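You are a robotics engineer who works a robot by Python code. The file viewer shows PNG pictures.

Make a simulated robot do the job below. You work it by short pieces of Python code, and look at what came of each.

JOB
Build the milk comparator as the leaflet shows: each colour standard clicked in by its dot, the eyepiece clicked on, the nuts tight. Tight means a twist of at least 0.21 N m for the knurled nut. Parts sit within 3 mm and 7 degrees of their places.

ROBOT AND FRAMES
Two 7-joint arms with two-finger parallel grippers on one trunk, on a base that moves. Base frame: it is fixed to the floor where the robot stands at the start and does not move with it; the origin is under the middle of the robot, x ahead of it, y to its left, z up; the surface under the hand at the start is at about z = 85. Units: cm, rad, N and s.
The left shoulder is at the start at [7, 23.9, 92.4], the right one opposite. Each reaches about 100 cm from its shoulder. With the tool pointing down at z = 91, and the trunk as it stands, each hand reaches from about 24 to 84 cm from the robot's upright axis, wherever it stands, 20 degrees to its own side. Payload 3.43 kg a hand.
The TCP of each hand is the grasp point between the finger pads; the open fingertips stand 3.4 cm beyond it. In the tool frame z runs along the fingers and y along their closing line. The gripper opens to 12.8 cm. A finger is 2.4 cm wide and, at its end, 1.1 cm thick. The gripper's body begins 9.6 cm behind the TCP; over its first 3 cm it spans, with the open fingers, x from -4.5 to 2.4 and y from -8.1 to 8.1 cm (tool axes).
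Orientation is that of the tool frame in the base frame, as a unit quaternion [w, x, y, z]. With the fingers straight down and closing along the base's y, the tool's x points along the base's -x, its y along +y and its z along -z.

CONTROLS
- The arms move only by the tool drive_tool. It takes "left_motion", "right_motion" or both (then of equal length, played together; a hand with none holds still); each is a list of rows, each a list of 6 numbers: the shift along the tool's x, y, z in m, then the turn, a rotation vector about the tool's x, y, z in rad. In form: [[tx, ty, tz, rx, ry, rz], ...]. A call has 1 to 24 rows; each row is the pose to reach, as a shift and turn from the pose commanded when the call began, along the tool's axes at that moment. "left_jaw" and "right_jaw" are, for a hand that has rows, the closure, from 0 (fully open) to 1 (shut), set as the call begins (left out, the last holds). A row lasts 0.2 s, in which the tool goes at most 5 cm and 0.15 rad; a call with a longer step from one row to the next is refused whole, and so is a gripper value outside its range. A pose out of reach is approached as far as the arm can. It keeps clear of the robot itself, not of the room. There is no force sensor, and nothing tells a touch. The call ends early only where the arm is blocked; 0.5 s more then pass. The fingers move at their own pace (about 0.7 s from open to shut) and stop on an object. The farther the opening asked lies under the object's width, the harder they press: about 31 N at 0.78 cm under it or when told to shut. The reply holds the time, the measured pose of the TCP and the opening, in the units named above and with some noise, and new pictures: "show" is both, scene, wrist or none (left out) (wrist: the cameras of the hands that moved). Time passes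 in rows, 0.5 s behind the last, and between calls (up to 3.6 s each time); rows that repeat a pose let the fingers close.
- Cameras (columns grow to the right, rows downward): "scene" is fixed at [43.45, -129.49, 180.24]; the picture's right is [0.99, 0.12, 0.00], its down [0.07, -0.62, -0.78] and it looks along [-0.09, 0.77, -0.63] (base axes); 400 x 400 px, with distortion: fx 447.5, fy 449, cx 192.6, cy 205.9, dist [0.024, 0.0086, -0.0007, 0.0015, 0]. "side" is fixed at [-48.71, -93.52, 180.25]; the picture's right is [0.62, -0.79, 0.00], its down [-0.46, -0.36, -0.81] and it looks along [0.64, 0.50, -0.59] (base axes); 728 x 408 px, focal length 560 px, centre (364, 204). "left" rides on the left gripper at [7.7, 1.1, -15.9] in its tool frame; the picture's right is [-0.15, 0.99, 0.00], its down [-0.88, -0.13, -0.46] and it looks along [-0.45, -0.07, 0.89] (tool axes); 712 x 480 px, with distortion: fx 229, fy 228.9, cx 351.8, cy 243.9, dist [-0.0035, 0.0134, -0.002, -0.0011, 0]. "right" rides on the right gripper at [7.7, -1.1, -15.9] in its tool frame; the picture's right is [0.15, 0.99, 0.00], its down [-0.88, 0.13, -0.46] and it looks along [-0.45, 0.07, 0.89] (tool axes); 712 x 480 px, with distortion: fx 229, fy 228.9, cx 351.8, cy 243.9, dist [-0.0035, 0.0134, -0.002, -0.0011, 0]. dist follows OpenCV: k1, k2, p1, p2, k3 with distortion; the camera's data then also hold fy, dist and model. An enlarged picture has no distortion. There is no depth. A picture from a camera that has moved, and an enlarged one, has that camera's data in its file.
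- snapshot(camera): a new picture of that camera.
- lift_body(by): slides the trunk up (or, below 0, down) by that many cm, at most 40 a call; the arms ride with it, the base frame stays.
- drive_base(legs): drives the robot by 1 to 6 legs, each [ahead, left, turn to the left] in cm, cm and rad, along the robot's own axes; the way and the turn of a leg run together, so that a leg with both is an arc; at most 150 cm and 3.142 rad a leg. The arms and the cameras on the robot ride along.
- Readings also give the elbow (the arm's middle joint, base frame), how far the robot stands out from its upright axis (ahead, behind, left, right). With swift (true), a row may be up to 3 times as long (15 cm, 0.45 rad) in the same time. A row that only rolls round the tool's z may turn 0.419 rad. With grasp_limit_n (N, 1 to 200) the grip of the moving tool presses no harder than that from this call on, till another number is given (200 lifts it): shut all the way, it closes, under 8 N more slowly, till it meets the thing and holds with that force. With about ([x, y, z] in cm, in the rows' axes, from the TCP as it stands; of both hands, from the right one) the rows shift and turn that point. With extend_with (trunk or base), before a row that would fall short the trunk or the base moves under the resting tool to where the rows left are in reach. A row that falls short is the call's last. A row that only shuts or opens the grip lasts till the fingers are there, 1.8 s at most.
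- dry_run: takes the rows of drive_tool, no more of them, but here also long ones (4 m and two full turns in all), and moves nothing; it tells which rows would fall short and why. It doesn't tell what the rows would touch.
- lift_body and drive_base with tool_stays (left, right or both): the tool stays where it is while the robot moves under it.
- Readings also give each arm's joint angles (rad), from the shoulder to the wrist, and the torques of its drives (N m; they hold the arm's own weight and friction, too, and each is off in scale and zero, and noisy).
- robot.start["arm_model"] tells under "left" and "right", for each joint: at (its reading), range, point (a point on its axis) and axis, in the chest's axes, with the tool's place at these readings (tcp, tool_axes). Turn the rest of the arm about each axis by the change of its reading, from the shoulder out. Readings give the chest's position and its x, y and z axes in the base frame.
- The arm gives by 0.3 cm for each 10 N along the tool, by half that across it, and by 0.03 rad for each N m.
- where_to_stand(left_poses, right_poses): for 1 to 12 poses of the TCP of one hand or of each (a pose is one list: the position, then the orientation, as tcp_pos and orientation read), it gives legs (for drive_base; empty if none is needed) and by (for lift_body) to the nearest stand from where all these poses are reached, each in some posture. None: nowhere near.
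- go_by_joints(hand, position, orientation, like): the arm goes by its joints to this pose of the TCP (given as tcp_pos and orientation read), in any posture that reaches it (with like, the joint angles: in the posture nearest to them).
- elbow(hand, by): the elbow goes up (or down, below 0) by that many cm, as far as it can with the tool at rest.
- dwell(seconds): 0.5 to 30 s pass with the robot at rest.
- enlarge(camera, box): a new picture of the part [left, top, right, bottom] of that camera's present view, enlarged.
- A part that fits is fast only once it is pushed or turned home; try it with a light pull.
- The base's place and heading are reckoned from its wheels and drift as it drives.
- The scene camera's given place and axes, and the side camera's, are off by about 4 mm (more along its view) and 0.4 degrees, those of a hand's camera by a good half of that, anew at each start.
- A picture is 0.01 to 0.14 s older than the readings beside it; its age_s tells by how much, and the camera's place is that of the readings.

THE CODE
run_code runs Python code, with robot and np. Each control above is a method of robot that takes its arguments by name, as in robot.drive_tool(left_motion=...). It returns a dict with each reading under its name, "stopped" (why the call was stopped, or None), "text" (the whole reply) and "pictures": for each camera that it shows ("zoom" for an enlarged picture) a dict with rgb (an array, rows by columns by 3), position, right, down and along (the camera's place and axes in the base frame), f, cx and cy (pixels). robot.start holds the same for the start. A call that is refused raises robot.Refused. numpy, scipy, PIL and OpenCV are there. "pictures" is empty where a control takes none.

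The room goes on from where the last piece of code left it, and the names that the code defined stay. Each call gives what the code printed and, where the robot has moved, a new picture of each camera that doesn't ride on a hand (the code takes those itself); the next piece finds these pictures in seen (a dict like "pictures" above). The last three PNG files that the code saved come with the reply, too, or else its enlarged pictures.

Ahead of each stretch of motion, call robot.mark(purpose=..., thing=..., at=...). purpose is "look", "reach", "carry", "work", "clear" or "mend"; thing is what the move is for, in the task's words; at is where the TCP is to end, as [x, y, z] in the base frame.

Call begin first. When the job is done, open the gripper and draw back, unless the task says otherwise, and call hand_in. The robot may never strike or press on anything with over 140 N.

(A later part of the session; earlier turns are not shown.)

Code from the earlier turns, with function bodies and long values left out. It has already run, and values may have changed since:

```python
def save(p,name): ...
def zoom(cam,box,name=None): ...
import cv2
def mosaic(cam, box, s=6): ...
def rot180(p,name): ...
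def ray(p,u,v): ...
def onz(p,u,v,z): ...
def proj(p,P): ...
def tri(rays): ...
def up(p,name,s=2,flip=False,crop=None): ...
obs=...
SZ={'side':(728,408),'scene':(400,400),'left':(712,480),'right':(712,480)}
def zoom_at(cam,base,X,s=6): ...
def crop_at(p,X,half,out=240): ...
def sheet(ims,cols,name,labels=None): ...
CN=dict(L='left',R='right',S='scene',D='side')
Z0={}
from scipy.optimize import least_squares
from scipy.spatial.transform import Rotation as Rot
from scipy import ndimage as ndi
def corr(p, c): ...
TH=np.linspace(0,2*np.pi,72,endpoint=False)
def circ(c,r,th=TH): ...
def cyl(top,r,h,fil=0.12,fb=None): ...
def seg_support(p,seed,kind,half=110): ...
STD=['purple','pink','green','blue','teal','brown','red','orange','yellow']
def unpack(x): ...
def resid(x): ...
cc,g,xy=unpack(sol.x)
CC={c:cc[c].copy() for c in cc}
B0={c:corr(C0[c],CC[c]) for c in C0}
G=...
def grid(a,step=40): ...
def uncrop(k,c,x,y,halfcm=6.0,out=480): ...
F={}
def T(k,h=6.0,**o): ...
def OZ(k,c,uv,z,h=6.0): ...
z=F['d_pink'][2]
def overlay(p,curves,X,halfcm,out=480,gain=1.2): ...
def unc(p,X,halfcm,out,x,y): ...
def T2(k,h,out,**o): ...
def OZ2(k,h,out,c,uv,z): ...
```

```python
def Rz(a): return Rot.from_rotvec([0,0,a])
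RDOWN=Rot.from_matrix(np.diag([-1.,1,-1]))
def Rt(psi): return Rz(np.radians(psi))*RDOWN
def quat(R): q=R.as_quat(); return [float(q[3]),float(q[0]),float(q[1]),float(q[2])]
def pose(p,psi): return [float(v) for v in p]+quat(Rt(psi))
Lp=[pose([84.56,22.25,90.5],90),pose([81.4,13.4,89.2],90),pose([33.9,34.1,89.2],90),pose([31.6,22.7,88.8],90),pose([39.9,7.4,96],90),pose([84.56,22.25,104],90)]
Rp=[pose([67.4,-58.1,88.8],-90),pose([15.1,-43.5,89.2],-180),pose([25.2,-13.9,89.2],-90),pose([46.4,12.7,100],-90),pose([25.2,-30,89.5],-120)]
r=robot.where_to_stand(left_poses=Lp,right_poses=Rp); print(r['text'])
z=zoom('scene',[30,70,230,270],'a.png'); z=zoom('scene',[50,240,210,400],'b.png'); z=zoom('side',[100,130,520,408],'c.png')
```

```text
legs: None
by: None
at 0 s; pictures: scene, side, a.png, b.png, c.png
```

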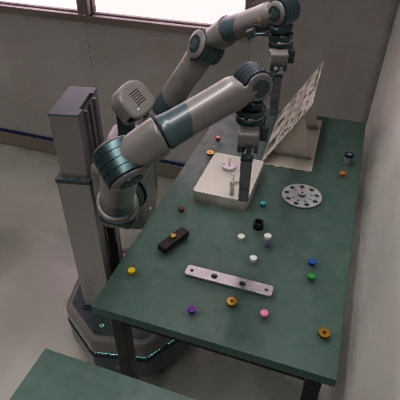

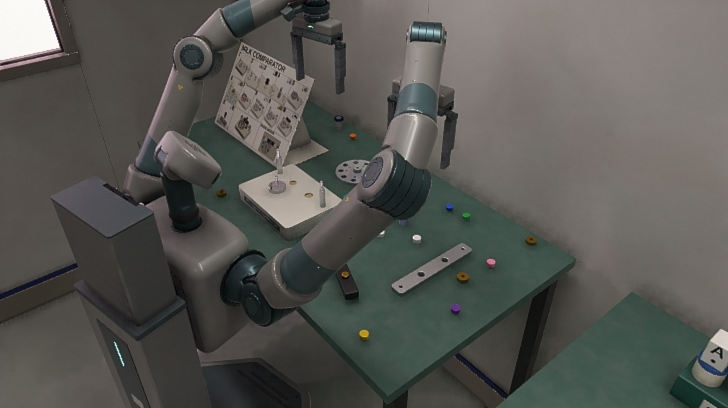

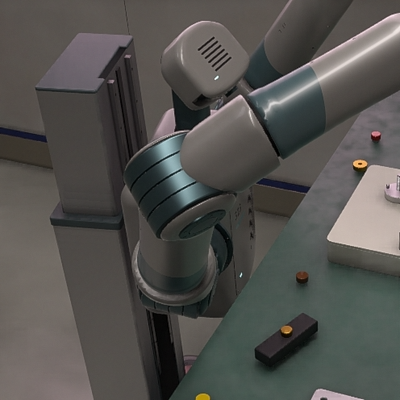

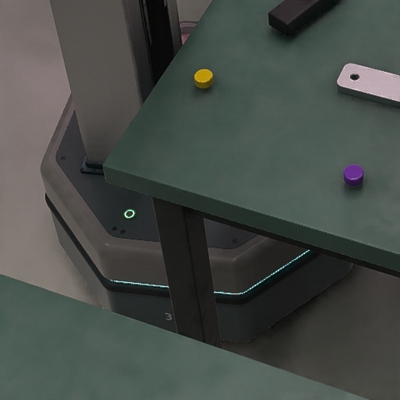

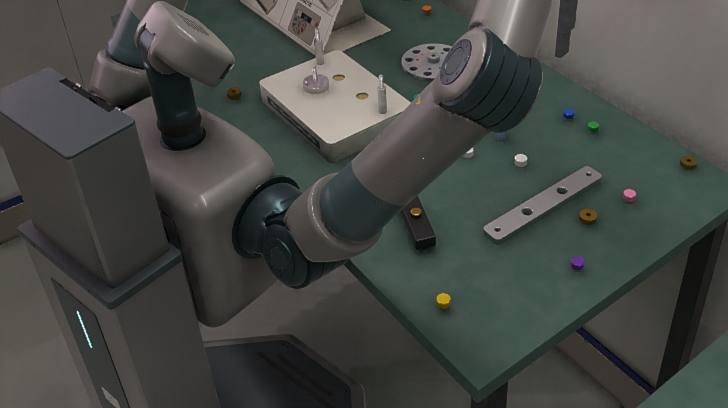

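```python
AM=robot.start['arm_model']
def fk(side,q,joints=False):
    m=AM[side]; R=np.eye(3); t=np.zeros(3); pts=[]; axs=[]
    for i in range(7):
        a=np.array(m['axis'][i]); a=a/np.linalg.norm(a); p=np.array(m['point'][i])
        pts.append(R@p+t); axs.append(R@a)
        Ri=Rot.from_rotvec(a*(q[i]-m['at'][i])).as_matrix()
        t=R@(p-Ri@p)+t; R=R@Ri
    P_=R@np.array(m['tcp'])+t; Rm=R@np.array(m['tool_axes']).T
    return (P_,Rm,np.array(pts),np.array(axs)) if joints else (P_,Rm)
def ik(side,p,Rm,q0,iters=60):
    lo,hi=np.array(AM[side]['range']).T; q=np.array(q0,float)
    for it in range(iters):
        P_,Rc,pts,axs=fk(side,q,True)
        e=np.concatenate([(p-P_)/30,Rot.from_matrix(Rm@Rc.T).as_rotvec()])
        if np.linalg.norm(e)<1e-4: break
        J=np.concatenate([np.cross(axs,P_-pts).T/30,axs.T])
        free=np.ones(7,bool)
        for _ in range(3):
            Jf=J*free; dq=Jf.T@np.linalg.solve(Jf@Jf.T+1e-3*np.eye(6),e)
            bad=((q<=lo+1e-6)&(dq<0))|((q>=hi-1e-6)&(dq>0))
            if not bad.any(): break
            free&=~bad
        q=np.clip(q+dq*min(1,0.4/(np.abs(dq).max()+1e-9)),lo,hi)
    return q,np.linalg.norm(e)
def to_chest(p,R,stand):
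    x,y,h,zc=stand; Rc=Rz(h).as_matrix()
    return Rc.T@(np.array(p)-[x,y,zc]),Rc.T@R.as_matrix()
rng=np.random.default_rng(0)
def feas(side,p,psi,stand,n=10):
    lo,hi=np.array(AM[side]['range']).T; pc,Rc=to_chest(p,Rt(psi),stand); best=None
    for i in range(n):
        q0=np.array(AM[side]['at']) if i==0 else np.clip(np.array(AM[side]['at'])+rng.normal(0,.7,7),lo,hi)
        if i: q0[6]=rng.uniform(-2.5,2.5)
        q,e=ik(side,pc,Rc,q0)
        if e<2e-3:
            m=np.minimum(q-lo,hi-q)[[0,1,2,4,5,6]].min()
            if best is None or m>best[0]: best=(m,q)
    return best
tg=[('left','eye',[84.56,22.25,90.5],90),('left','orange',[81.4,13.4,89.2],90),('left','red',[33.9,34.1,89.2],90),('left','nutC',[31.6,22.7,88.8],90),('left','hub',[39.9,7.4,97],90),
('right','nutB',[67.4,-58.1,88.8],-120),('right','yellow',[15.1,-43.5,89.2],-180),('right','brown',[25.2,-13.9,89.2],-90),('right','postL',[46.4,12.7,100],-90),('right','prism',[25.2,-30,89.5],-120),('right','hub',[39.9,7.4,96],-90),('right','white',[46,-25,89],-90)]
for stand in [(0.3,-0.3,0,92.4),(0.3,-0.3,0,110),(0.3,-0.3,0,125),(3,0,-0.22,115)]:
    print(stand)
    for side,nm,p,psi in tg:
        b=feas(side,p,psi,stand,6)
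        print('  ',side,nm,None if b is None else (round(b[0],2),b[1].round(2),fk(side,b[1],True)[2][3].round(0)))
```

```text
(0.3, -0.3, 0, 92.4)
   left eye None
   left orange None
   left red (np.float64(0.23), array([ 2.74,  1.18, -2.2 ,  2.39, -0.96,  1.64, -0.48]), array([16., 63., 16.]))
   left nutC (np.float64(0.52), array([ 2.42,  0.92, -1.77,  2.5 , -0.88,  1.48, -0.08]), array([26., 56., 21.]))
   left hub (np.float64(0.46), array([ 2.51,  0.46, -1.86,  2.04, -0.74,  1.4 , -0.2 ]), array([31., 40., 32.]))
   right nutB (np.float64(0.19), array([-0.92,  2.38,  0.67,  0.88, -0.97,  1.58, -1.14]), array([ 34., -52.,  18.]))
   right yellow None
   right brown None
   right postL None
   right prism None
   right hub None
   right white (np.float64(0.12), array([-0.49,  2.44,  0.73,  2.12, -0.89,  1.24, -0.62]), array([ 25., -50.,  29.]))
(0.3, -0.3, 0, 110)
   left eye None
   left orange (np.float64(0.49), array([ 1.72,  0.09, -2.04,  0.59, -1.11,  1.46, -1.14]), array([49., 25.,  5.]))
   left red None
   left nutC None
   left hub (np.float64(0.66), array([ 2.18,  0.44, -1.91,  2.3 , -1.17,  1.19,  0.11]), array([40., 40., 22.]))
   right nutB (np.float64(0.13), array([-1.02,  2.42,  0.3 ,  1.07, -0.7 ,  1.12, -1.19]), array([ 36., -51.,  15.]))
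   right yellow None
   right brown None
   right postL None
   right prism None
   right hub None
   right white (np.float64(0.11), array([-0.81,  2.46,  0.62,  2.27, -1.32,  0.93, -0.35]), array([ 33., -49.,  22.]))
(0.3, -0.3, 0, 125)
   left eye None
   left orange (np.float64(0.45), array([ 1.47,  0.05, -1.92,  0.45, -1.29,  1.33, -1.19]), array([49., 23., -5.]))
   left red (np.float64(0.19), array([ 1.82,  1.22, -2.37,  2.51, -1.99,  1.18, -0.23]), array([24., 63.,  2.]))
   left nutC None
   left hub (np.float64(0.53), array([ 1.85,  0.39, -2.03,  2.34, -1.62,  1.14,  0.33]), array([46., 38., 10.]))
   right nutB None
   right yellow None
   right brown None
   right postL (np.float64(0.25), array([ 1.38, -0.01, -1.41,  1.77, -1.72,  1.76,  0.18]), array([ 49., -20.,  -7.]))
   right prism None
   right hub (np.float64(0.04), array([ 1.13,  0.06, -1.31,  2.05, -1.88,  1.96,  0.3 ]), array([ 46., -23., -17.]))
   right white (np.float64(0.0), array([-1.12,  2.57,  0.5 ,  2.21, -1.74,  0.7 , -0.07]), array([ 41., -46.,  14.]))
(3, 0, -0.22, 115)
   left eye (np.float64(0.5), array([ 1.77,  0.64, -2.06,  1.04, -1.24,  1.34, -1.02]), array([42., 47.,  6.]))
   left orange (np.float64(0.41), array([ 1.48,  0.61, -1.47,  1.19, -1.66,  1.6 , -0.77]), array([44., 46., -3.]))
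   left red None
   left nutC None
   left hub None
   right nutB (np.float64(0.27), array([ 1.32,  0.63, -1.06,  0.93, -1.95,  1.74, -1.05]), array([ 42., -47.,  -7.]))
   right yellow None
   right brown None
   right postL None
   right prism None
   right hub None
   right white None
at 0 s; pictures: none, as the robot has not moved
```

```python
for s in ('left','right'):
    P_,Rm,pts,axs=fk(s,np.zeros(7),True); print(s,P_,'\n',Rm.round(2),'\n',pts.round(1),'\n',axs.round(2))
```

```text
left [   7.009   23.949 -100.086] 
 [[-1.  0.  0.]
 [-0.  1. -0.]
 [-0. -0. -1.]] 
 [[  6.7  16.5   0. ]
 [  6.7  24.1   0. ]
 [  6.8  24.1 -12.8]
 [ 10.1  24.  -42.8]
 [  6.9  24.  -53.6]
 [  7.   24.  -76.5]
 [  7.   24.  -82. ]] 
 [[ 0. -1.  0.]
 [ 1.  0.  0.]
 [-0.  0.  1.]
 [-0. -1.  0.]
 [-0.  0.  1.]
 [-0. -1.  0.]
 [-0.  0.  1.]]
right [   7.033  -23.955 -100.009] 
 [[-1.  0.  0.]
 [ 0.  1. -0.]
 [-0. -0. -1.]] 
 [[  6.7 -16.2   0.1]
 [  6.7 -23.8   0.1]
 [  6.8 -23.8 -12.8]
 [ 10.1 -23.9 -42.7]
 [  6.9 -23.9 -53.5]
 [  7.  -23.9 -76.4]
 [  7.  -23.9 -81.9]] 
 [[ 0. -1.  0.]
 [-1. -0. -0.]
 [ 0. -0. -1.]
 [ 0. -1.  0.]
 [ 0. -0. -1.]
 [ 0. -1.  0.]
 [ 0. -0. -1.]]
at 0 s; pictures: none, as the robot has not moved
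```

```python
import warnings; warnings.filterwarnings('ignore')
from scipy.optimize import brentq
E0=np.array([3.25,0,-42.8]); F0=np.array([-3.2,0,-33.7]); RANGE=np.array(AM['left']['range'])
def Ry(a): c,s=np.cos(a),np.sin(a); return np.array([[c,0,s],[0,1,0],[-s,0,c]])
def wrap(a): return (a+np.pi)%(2*np.pi)-np.pi
def aik(side,pc,Rc,nphi=72,ign7=False):
    sg=1 if side=='left' else -1
    S=np.array([6.8,sg*23.95,0]); W=pc-23.6*Rc[:,2]; w=W-S; d=np.linalg.norm(w)
    f=lambda q:np.linalg.norm(E0+Ry(-q)@F0)-d
    if f(0.17)<0 or f(2.513)>0: return []
    q4=brentq(f,0.17,2.513); v=E0+Ry(-q4)@F0
    Ra=Rot.align_vectors([w/d],[v/np.linalg.norm(v)])[0]
    Ru=Rot.from_rotvec(np.outer(np.linspace(0,2*np.pi,nphi,endpoint=False),w/d))*Ra
    eu=Ru.as_euler('YXZ'); Rw=(Ru*Rot.from_matrix(Ry(-q4))).inv()*Rot.from_matrix(Rc)*RDOWN.inv(); ew=Rw.as_euler('ZYZ')
    el=S+Ru.apply(E0); out=[]
    for i in range(nphi):
        a,b,c=eu[i]
        for a_,b_,c_ in ((a,b,c),(a+np.pi,np.pi-b,c+np.pi)):
            q1=wrap(-a_); q2=wrap(sg*b_); q3=wrap(sg*c_)
            A,B,C=ew[i]
            for A_,B_,C_ in ((A,B,C),(A+np.pi,-B,C+np.pi)):
                q=np.array([q1,q2,q3,q4,wrap(sg*A_),-B_,wrap(sg*C_)])
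                n=6 if ign7 else 7
                if (q[:n]>=RANGE[:n,0]).all() and (q[:n]<=RANGE[:n,1]).all(): out.append((q,el[i]))
    return out
def summary(side,p,R,stand):
    pc,Rc=to_chest(p,R,stand); s=aik(side,pc,Rc); o=[]
    for nm,sel in (('A',lambda q:q[1]<np.pi/2 and q[5]>0),('A-',lambda q:q[1]<np.pi/2 and q[5]<0),('B',lambda q:q[1]>=np.pi/2 and q[5]>0)):
        ss=[(np.minimum(q-RANGE[:,0],RANGE[:,1]-q)[[0,1,2,4,5,6]].min(),q,e) for q,e in s if sel(q)]
        if ss and nm!='A-':
            m,q,e=max(ss,key=lambda t:t[0]); o.append(f"{nm} n={len(ss)} m={m:.2f} q={q.round(1)} el={(e+[0,0,stand[3]]).round(0)}")
    return ' | '.join(o)
q=np.array(AM['right']['at']); P_,Rm=fk('right',q); U,_,Vt=np.linalg.svd(Rm); print(min(aik('right',P_,U@Vt,360),key=lambda t:np.linalg.norm(t[0]-q)),q)
for stand in [(0.3,-0.3,0,92.4),(0.3,-0.3,0,105),(0.3,-0.3,0,120),(0.3,-0.3,0,135)]:
    print(stand)
    for side,nm,p,psi in tg: print('  ',side,nm,summary(side,p,Rt(psi),stand))
```

```text
(array([-0.22 ,  2.483,  0.77 ,  1.418, -0.681,  1.95 , -2.636]), array([ 16.767, -48.362,  33.869])) [-0.221  2.483  0.761  1.42  -0.679  1.944 -2.641]
(0.3, -0.3, 0, 92.4)
   left eye 
   left orange 
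   left red A n=9 m=0.29 q=[ 2.6  1.2 -2.   2.4 -1.   1.7 -0.4] el=[ 17.  63. 106.] | B n=13 m=0.50 q=[-0.2  2.   0.6  2.4 -0.9  1.5 -0.6] el=[ 13.  61. 113.]
   left nutC A n=14 m=0.50 q=[ 2.5  0.9 -1.8  2.5 -0.9  1.5 -0.1] el=[ 25.  56. 114.] | B n=11 m=0.36 q=[-0.8  2.2  1.5  2.5 -0.9  1.5 -0.1] el=[ 27.  57. 112.]
   left hub A n=17 m=0.51 q=[ 2.5  0.5 -1.8  2.  -0.8  1.4 -0.2] el=[ 32.  41. 123.]
   right nutB A n=32 m=0.48 q=[ 2.1  0.2  2.1  0.9  0.8  1.5 -1.9] el=[ 44. -33. 112.] | B n=12 m=0.21 q=[-0.9  2.4  0.7  0.9 -1.   1.6 -1.1] el=[ 34. -53. 110.]
   right yellow 
   right brown 
   right postL A n=21 m=0.38 q=[ 2.3 -0.  -1.7  1.4 -0.8  1.6 -0.2] el=[ 39. -20. 121.]
   right prism 
   right hub A n=21 m=0.53 q=[ 2.3  0.1 -1.7  1.8 -0.8  1.4  0. ] el=[ 38. -26. 122.]
   right white A n=12 m=0.51 q=[ 2.4  0.8 -2.   2.1 -1.   1.5 -0.4] el=[ 29. -54. 113.] | B n=10 m=0.28 q=[-0.9  2.3  1.3  2.1 -1.1  1.6 -0.4] el=[ 30. -55. 111.]
(0.3, -0.3, 0, 105)
   left eye 
   left orange A n=52 m=0.48 q=[ 1.8  0.1 -2.1  0.6 -1.1  1.5 -1.2] el=[ 49.  24. 113.]
   left red 
   left nutC 
   left hub A n=20 m=0.72 q=[ 2.2  0.5 -1.8  2.2 -1.   1.3  0. ] el=[ 38.  40. 129.]
   right nutB A n=36 m=0.50 q=[ 1.9  0.1  2.   1.1  1.   1.4 -2.1] el=[ 47. -31. 118.] | B n=10 m=0.17 q=[-1.   2.4  0.4  1.1 -0.8  1.2 -1.1] el=[ 35. -52. 121.]
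   right yellow 
   right brown 
   right postL A n=22 m=0.40 q=[ 2.   0.  -1.6  1.6 -1.1  1.6  0.1] el=[ 46. -21. 123.]
   right prism 
   right hub A n=24 m=0.51 q=[ 2.   0.1 -1.6  2.  -1.2  1.4  0.3] el=[ 46. -25. 124.]
   right white A n=13 m=0.56 q=[ 2.   0.9 -1.9  2.3 -1.3  1.4 -0.3] el=[ 33. -56. 116.] | B n=8 m=0.24 q=[-0.9  2.3  0.9  2.3 -1.3  1.2 -0.4] el=[ 32. -53. 124.]
(0.3, -0.3, 0, 120)
   left eye 
   left orange A n=52 m=0.51 q=[ 1.5  0.1 -1.6  0.6 -1.6  1.5 -1.1] el=[ 49.  25. 116.]
   left red 
   left nutC 
   left hub A n=19 m=0.72 q=[ 1.8  0.5 -1.8  2.3 -1.5  1.3  0.3] el=[ 46.  40. 130.]
   right nutB A n=49 m=0.67 q=[ 1.6  1.  -1.9  1.1 -1.4  1.3 -1. ] el=[ 34. -57. 120.]
   right yellow 
   right brown 
   right postL A n=21 m=0.40 q=[ 1.6 -0.  -1.5  1.8 -1.5  1.6  0.2] el=[ 49. -21. 123.]
   right prism 
   right hub A n=22 m=0.49 q=[ 1.7  0.1 -1.7  2.1 -1.5  1.4  0.4] el=[ 50. -24. 124.]
   right white A n=14 m=0.66 q=[ 1.6  0.9 -1.9  2.3 -1.7  1.4 -0.2] el=[ 35. -56. 120.] | B n=3 m=0.09 q=[-1.   2.5  0.6  2.3 -1.6  0.8 -0.2] el=[ 38. -49. 135.]
(0.3, -0.3, 0, 135)
   left eye 
   left orange 
   left red A n=19 m=0.65 q=[ 0.9  1.2 -1.5  2.4 -2.2  1.3 -0.4] el=[ 20.  63. 124.]
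   left nutC A n=16 m=0.55 q=[ 1.1  0.9 -1.9  2.4 -2.3  1.4  0.1] el=[ 31.  56. 120.]
   left hub A n=18 m=0.63 q=[ 1.4  0.5 -1.9  2.3 -1.9  1.4  0.3] el=[ 46.  40. 128.]
   right nutB A n=52 m=0.82 q=[ 1.2  0.8 -1.6  0.8 -1.5  1.2 -1.1] el=[ 36. -54. 125.]
   right yellow 
   right brown 
   right postL A n=22 m=0.40 q=[ 1.3  0.  -1.6  1.7 -1.8  1.6  0.2] el=[ 48. -21. 124.]
   right prism 
   right hub A n=22 m=0.50 q=[ 1.3  0.1 -1.7  2.  -1.9  1.5  0.3] el=[ 48. -25. 123.]
   right white A n=18 m=0.72 q=[ 1.3  0.9 -1.8  2.1 -2.   1.2 -0.2] el=[ 35. -54. 125.]
at 0 s; pictures: none, as the robot has not moved
```

```python
tg=[('left','eye',[84.56,22.25,90.8]),('left','orange',[81.4,13.4,89.2]),('left','red',[33.9,34.1,89.2]),('left','nutC',[31.6,22.7,88.8]),('left','hub',[39.9,7.4,97]),('left','boss',[44,2.2,112]),
('right','nutB',[67.4,-58.1,88.8]),('right','yellow',[15.1,-43.5,89.2]),('right','brown',[25.2,-13.9,89.2]),('right','postL',[46.4,12.7,103]),('right','prism',[25.2,-30,89.8]),('right','prismup',[25.2,-30,94]),('right','hub',[39.9,7.4,99]),('right','purple',[33.8,-55,95])]
def dist_sw(side,p,stand):
    pc,Rc=to_chest(p,Rt(0),stand); return np.linalg.norm(pc+[0,0,23.6]-[6.8,23.95*(1 if side=='left' else -1),0])
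res=[]
for x in np.arange(-2,14,1.):
  for y in np.arange(-10,11,2.):
    for h in np.arange(-0.45,0.11,0.05):
      for z in np.arange(125,146,2.5):
        d=np.array([dist_sw(s,p,(x,y,h,z)) for s,n,p in tg]); res.append((min((d-31.5).min(),(76.4-d).min()),x,y,h,z))
res.sort(reverse=True)
for r in res[:10]: print(np.round(r,2))
print(np.linalg.norm(E0+Ry(-2.513)@F0),np.linalg.norm(E0+Ry(-0.17)@F0))
for stand in [res[0][1:],(0.3,-0.3,0,141)]:
    print(stand)
    for side,nm,p in tg: print('  ',side,nm,round(dist_sw(side,p,stand),1),summary(side,p,Rt(120 if side=='left' else -120),stand))
```

```text
[  1.47   5.    -4.    -0.2  145.  ]
[  1.25  11.    10.    -0.05 145.  ]
[  1.19  12.    10.    -0.1  145.  ]
[  1.16  13.    10.    -0.15 145.  ]
[  1.14  10.    10.    -0.   145.  ]
[  1.11  10.    10.    -0.05 145.  ]
[  1.11  11.    10.    -0.   145.  ]
[  1.1  11.   10.   -0.1 145. ]
[  1.06   6.    -2.    -0.2  145.  ]
[  1.05  12.    10.    -0.15 145.  ]
31.01135110955485 76.77480217015987
(np.float64(5.0), np.float64(-4.0), np.float64(-0.20000000000000007), np.float64(145.0))
   left eye 74.8 A n=52 m=0.88 q=[ 1.1  0.5 -1.6  0.6 -1.6  1.1 -0.7] el=[ 42.  42. 129.]
   left orange 72.7 A n=51 m=0.88 q=[ 1.1  0.5 -1.6  0.8 -1.7  1.1 -0.5] el=[ 42.  41. 128.]
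   left red 40.0 A n=34 m=0.38 q=[-0.7  1.  -0.1  2.2 -2.5  1.3 -0.2] el=[ -6.  60. 125.] | B n=1 m=0.07 q=[ 2.7  1.8  2.5  2.2 -2.5  1.   0.2] el=[  5.  65. 133.]
   left nutC 36.3 A n=22 m=0.18 q=[-0.2  1.  -0.7  2.4 -2.7  1.4  0.2] el=[  3.  59. 121.] | B n=2 m=0.07 q=[ 2.9  2.1  2.4  2.4 -2.7  1.4  0.2] el=[  3.  59. 121.]
   left hub 35.5 A n=18 m=0.54 q=[ 1.1  0.7 -1.9  2.4 -2.3  1.4  0.9] el=[ 36.  51. 129.]
   left boss 33.2 A n=16 m=0.64 q=[ 1.6  0.6 -1.9  2.4 -1.8  1.3  1. ] el=[ 44.  46. 144.]
   right nutB 74.7 A n=51 m=0.90 q=[ 1.1  0.5 -1.6  0.6 -1.6  1.1 -1.1] el=[ 42. -42. 128.]
   right yellow 36.3 A n=28 m=0.21 q=[-0.7  0.9 -0.2  2.4 -2.7  1.4 -0.5] el=[ -8. -57. 122.] | B n=3 m=0.16 q=[ 2.8  1.9  2.4  2.4 -2.7  1.2 -0.1] el=[  3. -63. 128.]
   right brown 39.9 A n=24 m=0.35 q=[ 1.   0.3 -2.2  2.2 -2.5  1.5  1. ] el=[ 40. -34. 119.]
   right postL 60.2 A n=16 m=0.12 q=[ 1.  -0.3 -1.6  1.5 -2.1  1.7  0.5] el=[ 41.  -9. 124.]
   right prism 36.5 A n=19 m=0.25 q=[ 0.8  0.9 -1.9  2.3 -2.6  1.4  0.4] el=[ 27. -54. 122.]
   right prismup 33.0 A n=21 m=0.31 q=[ 0.8  0.9 -1.9  2.5 -2.5  1.5  0.5] el=[ 28. -55. 124.]
   right hub 53.9 A n=17 m=0.26 q=[ 0.9 -0.1 -1.7  1.8 -2.2  1.7  0.7] el=[ 40. -15. 120.]
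   right purple 45.9 A n=35 m=0.78 q=[ 0.9  1.3 -1.6  2.  -2.1  1.1 -0.4] el=[ 18. -65. 136.]
(0.3, -0.3, 0, 141)
   left eye 81.9 
   left orange 80.1 
   left red 40.3 A n=22 m=0.55 q=[ 0.7  1.2 -1.5  2.2 -2.3  1.2  0.1] el=[ 20.  62. 126.]
   left nutC 37.7 A n=21 m=0.45 q=[ 0.9  0.9 -1.9  2.3 -2.4  1.3  0.5] el=[ 30.  55. 123.]
   left hub 41.9 A n=19 m=0.65 q=[ 1.3  0.5 -1.9  2.2 -2.   1.4  0.8] el=[ 45.  40. 129.]
   left boss 43.0 A n=20 m=0.68 q=[ 1.7  0.3 -1.8  2.1 -1.6  1.3  0.8] el=[ 48.  35. 144.]
   right nutB 74.8 A n=52 m=0.89 q=[ 1.1  0.7 -1.6  0.6 -1.5  1.1 -1.2] el=[ 37. -51. 127.]
   right yellow 35.1 A n=38 m=0.32 q=[-0.8  0.4  0.4  2.4 -2.5  1.7 -1. ] el=[-19. -43. 112.] | B n=1 m=0.10 q=[ 2.8  1.6  2.2  2.4 -2.8  0.9  0.3] el=[  7. -67. 136.]
   right brown 35.1 A n=23 m=0.36 q=[ 1.   0.5 -2.1  2.4 -2.5  1.4  1. ] el=[ 39. -44. 120.]
   right postL 55.8 A n=22 m=0.40 q=[ 1.3  0.  -1.6  1.7 -1.9  1.6  0.7] el=[ 48. -21. 128.]
   right prism 33.5 A n=22 m=0.33 q=[ 0.2  1.1 -1.1  2.4 -2.5  1.5  0.2] el=[ 13. -61. 120.]
   right prismup 30.1 
   right hub 49.2 A n=21 m=0.50 q=[ 1.2  0.1 -1.8  1.9 -2.   1.5  0.8] el=[ 47. -25. 127.]
   right purple 46.5 A n=29 m=0.61 q=[-0.5  1.2  0.2  2.  -2.   1.4 -0.7] el=[  2. -64. 126.] | B n=14 m=0.56 q=[-0.6  1.6 -0.1  2.  -1.9  0.9 -0.5] el=[  9. -67. 139.]
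at 0 s; pictures: none, as the robot has not moved
```

```python
for z in (92.4,105,120,132,145):
    st=(0.3,-0.3,0,z)
    print(z,'R',summary('right',[45.07,-35.77,117.13],Rt(0),st)); print(z,'L',summary('left',[52.23,.36,121.97],Rt(0),st))
# white plugs and nut underside
for k in ['white1','white2','nutA','nutB']:
    G[k]=np.array([*(xy[k] if k in xy else onz(B0['R'],*obs[k]['R'],86.4)[:2]),86.0])
sheet([overlay(corr(Z0[k,c],CC[c]),[],G[k],2.2,out=360,gain=1.3) for k,cs in [('white1','LRSD'),('white2','LRS'),('nutB','D'),('nutA','LRSD')] for c in cs],4,'a.png')
print(G['white1'],G['white2'])
```

```text
92.4 R A n=10 m=0.09 q=[ 2.9 -0.3  2.3  1.4  0.4  1.7  2.4] el=[ 20. -14. 132.] | B n=4 m=0.05 q=[-0.2  2.5  0.7  1.4 -0.7  1.9 -2.7] el=[ 16. -48. 127.]
92.4 L A n=5 m=0.04 q=[ 2.7 -0.1 -2.5  0.8 -0.1  2.  -2.6] el=[ 26.  16. 130.]
105 R A n=11 m=0.21 q=[ 2.8  0.9 -2.2  1.8 -0.8  1.8 -2.4] el=[ 19. -56. 131.] | B n=10 m=0.26 q=[-0.3  2.3  0.8  1.8 -0.8  1.7 -2.4] el=[ 18. -55. 133.]
105 L A n=15 m=0.36 q=[ 2.6  0.1 -2.1  1.3 -0.5  1.6 -2.2] el=[ 31.  27. 140.]
120 R A n=12 m=0.38 q=[ 2.5  1.1 -2.1  2.1 -1.1  1.6 -2.2] el=[ 22. -60. 137.] | B n=12 m=0.45 q=[-0.5  2.1  0.9  2.1 -1.   1.6 -2.3] el=[ 21. -59. 140.]
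120 L A n=19 m=0.59 q=[ 2.4  0.2 -2.   1.7 -0.8  1.4 -2. ] el=[ 37.  31. 150.]
132 R A n=14 m=0.45 q=[ 2.1  1.2 -1.9  2.2 -1.3  1.6 -2.1] el=[ 24. -62. 140.] | B n=11 m=0.48 q=[-0.7  2.1  0.7  2.2 -1.3  1.3 -2.2] el=[ 23. -60. 148.]
132 L A n=19 m=0.68 q=[ 2.1  0.3 -1.9  1.8 -1.1  1.3 -1.7] el=[ 44.  33. 152.]
145 R A n=14 m=0.57 q=[ 1.6  1.2 -1.8  2.2 -1.6  1.4 -2.1] el=[ 25. -63. 146.] | B n=9 m=0.32 q=[-0.8  2.2  0.4  2.2 -1.5  0.9 -2.1] el=[ 29. -57. 161.]
145 L A n=20 m=0.69 q=[ 1.8  0.3 -1.9  1.9 -1.4  1.3 -1.6] el=[ 48.  33. 154.]
[ 49.605 -34.1    86.   ] [ 45.706 -25.081  86.   ]
at 0 s; pictures: a.png
```

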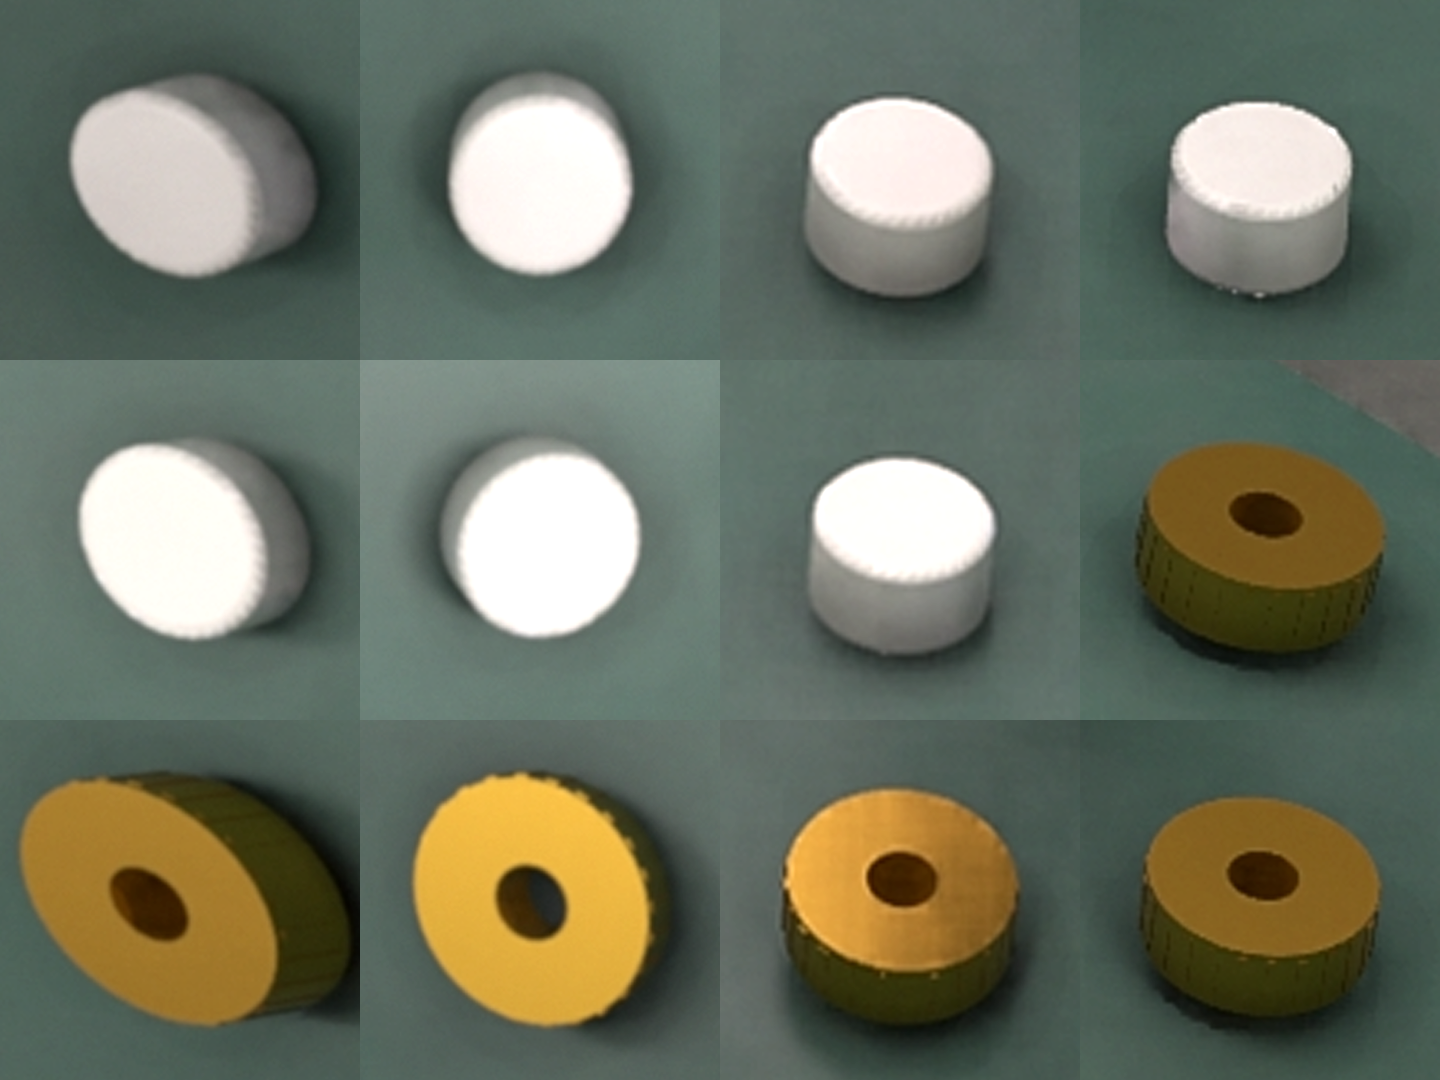

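```python
def edge_search(img,pts,nrm,w,sig=0.9):
    t=np.arange(-w-3,w+3.01,0.25); tan=np.stack([-nrm[:,1],nrm[:,0]],1)
    prof=0
    for o in (-1.5,-0.75,0,0.75,1.5):
        X=(pts[:,None,0]+o*tan[:,None,0]+t*nrm[:,None,0]).astype(np.float32); Y=(pts[:,None,1]+o*tan[:,None,1]+t*nrm[:,None,1]).astype(np.float32)
        prof=prof+cv2.remap(img,X,Y,cv2.INTER_LINEAR,borderMode=cv2.BORDER_REPLICATE)
    g=np.linalg.norm(ndi.gaussian_filter1d(prof/5,sig*4,axis=1,order=1)*4,axis=2)
    pk=np.zeros_like(g,bool); pk[:,1:-1]=(g[:,1:-1]>=g[:,2:])&(g[:,1:-1]>g[:,:-2])
    sc=g*pk*np.exp(-0.5*(t/(0.7*w))**2)*(np.abs(t)<=w); i=sc.argmax(1); ok=sc.max(1)>0; i=np.clip(i,1,len(t)-2); a=np.arange(len(pts))
    den=g[a,i-1]-2*g[a,i]+g[a,i+1]; d=np.where(den<0,0.5*(g[a,i-1]-g[a,i+1])/np.minimum(den,-1e-9),0)
    H,W=img.shape[:2]; ok&=(pts[:,0]>2)&(pts[:,0]<W-3)&(pts[:,1]>2)&(pts[:,1]<H-3)
    return t[i]+0.25*np.clip(d,-1,1),g[a,i]*ok
D72=np.stack([np.cos(TH),np.sin(TH)],1)
def efit(views,model,x0,prior=None,ws=(8,4,2.5,2),gmin=0.02,ret=False):
    # model(x,j) -> list of (kind, pts3d, mask or None); views: list of pictures or of functions x->picture
    x=np.array(x0,float); x0=x.copy()
    pic=lambda v,x: v(x) if callable(v) else v
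    imgs=[np.sqrt(np.asarray(pic(v,x)['rgb']).astype(np.float32))/4 for v in views]
    for w in ws:
        data=[]
        for j,v in enumerate(views):
            p=pic(v,x)
            for m,(kd,pts,mask) in enumerate(model(x,j)):
                uv=proj(p,pts)
                if kd=='sil': idx=(uv@D72.T).argmax(0); n=D72.copy()
                else:
                    idx=np.arange(len(pts)); tg_=(np.roll(uv,-1,0)-np.roll(uv,1,0)) if kd=='circ' else np.gradient(uv,axis=0)
                    n=np.stack([tg_[:,1],-tg_[:,0]],1); n/=np.linalg.norm(n,axis=1,keepdims=True)
                if mask is not None:
                    k=mask(pts[idx],p); idx,n=idx[k],n[k]
                if len(idx)==0: continue
                d,g=edge_search(imgs[j],uv[idx],n,w); k=g>gmin
                data.append((j,m,idx[k],n[k],uv[idx][k]+d[k,None]*n[k]))
        def res(x):
            Ms=[model(x,j) for j in range(len(views))]; ps=[pic(v,x) for v in views]
            o=[((proj(ps[j],Ms[j][m][1][idx])-e)*n).sum(1) for j,m,idx,n,e in data if len(idx)]
            if prior is not None: o.append((x-x0)/np.array(prior)*0.5)
            return np.concatenate(o)
        s=least_squares(res,x,loss='cauchy',f_scale=max(0.5,w/4),x_scale='jac'); x=s.x
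    r=res(x); info=dict(n=len(r),med=round(float(np.median(np.abs(r))),2),inl=round(float((np.abs(r)<1).mean()),2),data=data)
    return x,info
def show_fit(views,model,x,info,X,halfcm,out=360,gain=1.3):
    ims=[]
    for j,v in enumerate(views):
        p=v(x) if callable(v) else v; cur=[]
        for kd,pts,mask in model(x,j):
            q=pts[(proj(p,pts)@D72.T).argmax(0)] if kd=='sil' else pts
            cur.append(q if mask is None else q[mask(q,p)])
        ims.append(overlay(p,cur,X,halfcm,out,gain))
    return ims
ims=[]
for k,cs in [('white1','LRSD'),('white2','LRS')]:
    vs=[corr(Z0[k,c],CC[c]) for c in cs]
    mod=lambda x,j:[('sil',cyl(x[:3],x[3],x[4],0.12),None)]
    x,info=efit(vs,mod,[*G[k][:2],86.42,1.1,1.42],ws=(3,2.5,2)); print(k,x,info['med'],info['inl']); F[k]=x[:3]; ims+=show_fit(vs,mod,x,info,G[k],2.2)
sheet(ims,4,'a.png')
```

```text
white1 [ 49.602 -34.101  86.389   1.101   1.342] 0.11 1.0
white2 [ 45.72  -25.036  86.387   1.097   1.353] 0.16 0.98
at 0 s; pictures: a.png
```

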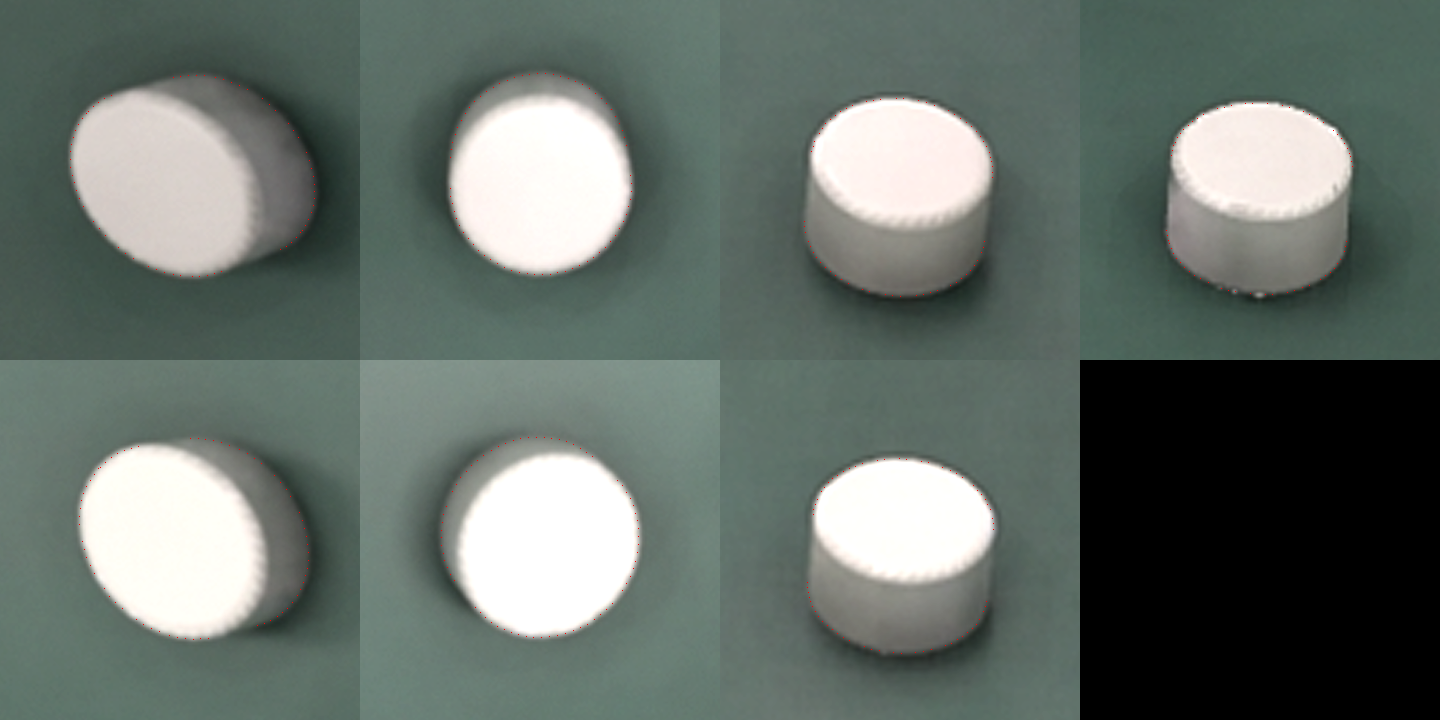

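```python
def Rq(q): return Rot.from_quat([q[1],q[2],q[3],q[0]])
LOG=[]; ST=dict(robot.start)
CMD={s:(np.array(ST[s+'_tcp_pos'],float),Rt(0)) for s in ('left','right')}
def meas(s): return np.array(ST[s+'_tcp_pos'],float),Rq(ST[s+'_orientation'])
def yaw_of(R): m=(R*RDOWN.inv()).as_matrix(); return np.degrees(np.arctan2(m[1,0],m[0,0]))
def upd(r,sides=('left','right'),quiet=False):
    for k,v in r.items():
        if k not in ('pictures','text'): ST[k]=v
    LOG.append(({k:v for k,v in r.items() if k!='pictures'},{s:(CMD[s][0].copy(),CMD[s][1]) for s in CMD}))
    if r.get('stopped'): print('STOPPED:',r['stopped'])
    if quiet: return r
    for s in sides:
        p,R=meas(s); e=(R*CMD[s][1].inv()).as_rotvec()
        print(f"t={ST['clock']} {s} tcp {p} err {p-CMD[s][0]} yaw {yaw_of(R):.1f} rerr {e} w {ST[s+'_gripper_width']} q {np.round(ST[s+'_joint angles'],2)} tq {ST[s+'_joint torques']} el {ST[s+'_elbow']} chest {ST['chest position']}")
    return r
robot.mark(purpose='reach',thing='white plug',at=[49.6,-34.1,89.1])
r=upd(robot.lift_body(by=40,tool_stays='both'))
if not r['stopped']: r=upd(robot.lift_body(by=12.5,tool_stays='both'))
print(r['text'])
```

```text
t=6.5 left tcp [ 52.28   0.31 121.85] err [ 0.05 -0.05 -0.12] yaw 0.1 rerr [0.002 0.    0.002] w 12.82 q [ 2.43  0.08 -2.33  1.83 -0.69  0.94 -2.05] tq [24.26, 2.09, 5.67, -5.49, 0.24, 0.06, -0.14] el [36.61, 25.18, 163.27] chest [0.47, -0.27, 132.18]
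t=6.5 right tcp [ 45.15 -35.79 117.05] err [ 0.08 -0.02 -0.08] yaw 0.0 rerr [0.002 0.002 0.   ] w 12.8 q [-0.53  2.18  0.5   2.23 -1.22  1.17 -2.25] tq [14.19, 12.23, 8.37, -2.26, 0.11, -0.08, 0.14] el [22.83, -58.03, 152.87] chest [0.47, -0.27, 132.18]
t=9.1 left tcp [ 52.25   0.3  121.89] err [ 0.02 -0.06 -0.08] yaw 0.1 rerr [0.004 0.002 0.002] w 12.82 q [ 2.28 -0.03 -2.47  1.9  -0.83  0.67 -1.94] tq [25.59, 2.85, 5.27, -3.9, 0.22, 0.07, -0.26] el [41.06, 20.89, 170.85] chest [0.57, -0.24, 144.81]
t=9.1 right tcp [ 45.14 -35.78 117.04] err [ 0.07 -0.01 -0.09] yaw 0.0 rerr [0.002 0.002 0.   ] w 12.8 q [-0.82  2.21  0.43  2.26 -1.52  0.93 -2.08] tq [16.13, 8.78, 7.48, -0.51, 0.11, -0.05, 0.06] el [28.5, -57.51, 160.96] chest [0.57, -0.24, 144.81]
clock: 9.1
left_tcp_pos: [52.25, 0.3, 121.89]
left_orientation: [-0.001, -0.001, 1.0, 0.002]
left_gripper_width: 12.82
left_joint angles: [2.278, -0.026, -2.473, 1.895, -0.831, 0.67, -1.943]
left_joint torques: [25.59, 2.85, 5.27, -3.9, 0.22, 0.07, -0.26]
left_elbow: [41.06, 20.89, 170.85]
right_tcp_pos: [45.14, -35.78, 117.04]
right_orientation: [-0.001, 0.0, 1.0, 0.001]
right_gripper_width: 12.8
right_joint angles: [-0.819, 2.206, 0.429, 2.257, -1.524, 0.934, -2.084]
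right_joint torques: [16.13, 8.78, 7.48, -0.51, 0.11, -0.05, 0.06]
right_elbow: [28.5, -57.51, 160.96]
trunk travel left (down, up): [-93.0, 1.0]
robot x, y, heading: [-0.11, -0.35, 0.006]
stands out: [57.7, 29.9, 30.6, 66.6]
chest position: [0.57, -0.24, 144.81]
chest axes: [[1.0, 0.0, -0.0037], [0.0, 1.0, 0.0017], [0.0037, -0.0017, 1.0]]
at 9 s; pictures: scene, side
```

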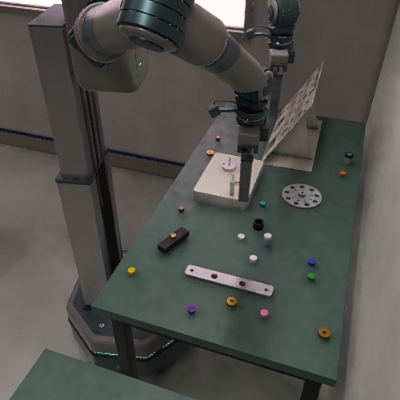

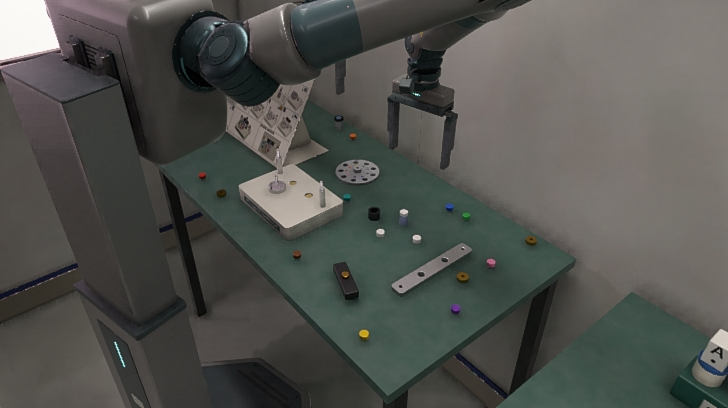

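```python
def snap(c): return robot.snapshot(camera=CN[c])['pictures'][CN[c]]
def zat(c,X,base=None,s=6,cor=True):
    base=base or corr(snap(c),CC[c]); p=zoom_at(CN[c],base,X,s)
    return corr(p,CC[c]) if cor else p
def inview(c,base,X,m=15):
    if (np.array(X)-base['position'])@base['along']<5: return False
    u,v=proj(base,X)[0]; W,H=SZ[CN[c]]; return m<u<W-m and m<v<H-m
for k in STD: F[k]=np.array([*xy[k],86.82])
for k in ['nutA','nutB','nutC']: F[k]=np.array([*xy[k],86.42])
B1={c:corr(snap(c),CC[c]) for c in 'LRSD'}
Z1={}
for k in STD+['nutA','nutB','nutC','white1','white2','sleeve','tube','eye','boss','holeL','holeR','spindle_top','postL_top','postR_top','disc_hub']:
    for c in 'LRSD':
        if inview(c,B1[c],F[k]): Z1[k,c]=zat(c,F[k],B1[c],cor=False)
ims=[]
for k,cs in [('purple','LRSD'),('green','LRSD'),('blue','LRSD'),('pink','LRSD')]:
    vs=[corr(Z0[k,c],CC[c]) for c in cs]
    mod=lambda x,j:[('sil',cyl(x[:3],x[3],x[4],x[5],x[6]),None)]
    x,info=efit(vs,mod,[*F[k],1.04,1.19,.14,.1],ws=(2.5,2,2),prior=[1,1,1,1,1,.1,.1]); print(k,x,info['med'],info['inl']); ims+=show_fit(vs,mod,x,info,F[k]-[0,0,.6],2.0,out=300)
sheet(ims,4,'a.png')
ims=[]
for k,cs in [('nutA','LRSD'),('nutB','LSD'),('nutC','LRD')]:
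    vs=[corr(Z0[k,c],CC[c]) for c in cs]
    mod=lambda x,j:[('circ',circ(x[:3],x[3]),None),('circ',circ(x[:3],x[4]),None)]
    x,info=efit(vs,mod,[*F[k],1.4,.42],ws=(2.5,2,2)); print(k,x,info['med'],info['inl']); ims+=show_fit(vs,mod,x,info,F[k]-[0,0,.6],2.2,out=300)
sheet(ims,4,'b.png')
```

```text
purple [ 33.819 -55.079  86.838   1.036   0.887   0.18   -0.183] 0.29 0.85
green [ 65.76  -39.638  86.795   1.025   1.128   0.094   0.105] 0.19 0.93
blue [ 66.449 -33.851  86.841   1.036   1.109   0.17    0.029] 0.19 0.96
pink [ 52.685 -54.078  86.842   1.02    0.842   0.133  -0.222] 0.34 0.78
nutA [ 44.118 -51.035  86.401   1.408   0.417] 0.17 0.99
nutB [ 67.363 -58.115  86.408   1.396   0.42 ] 0.11 1.0
nutC [31.651 22.662 86.429  1.407  0.418] 0.27 0.99
at 9 s; pictures: a.png, b.png
```

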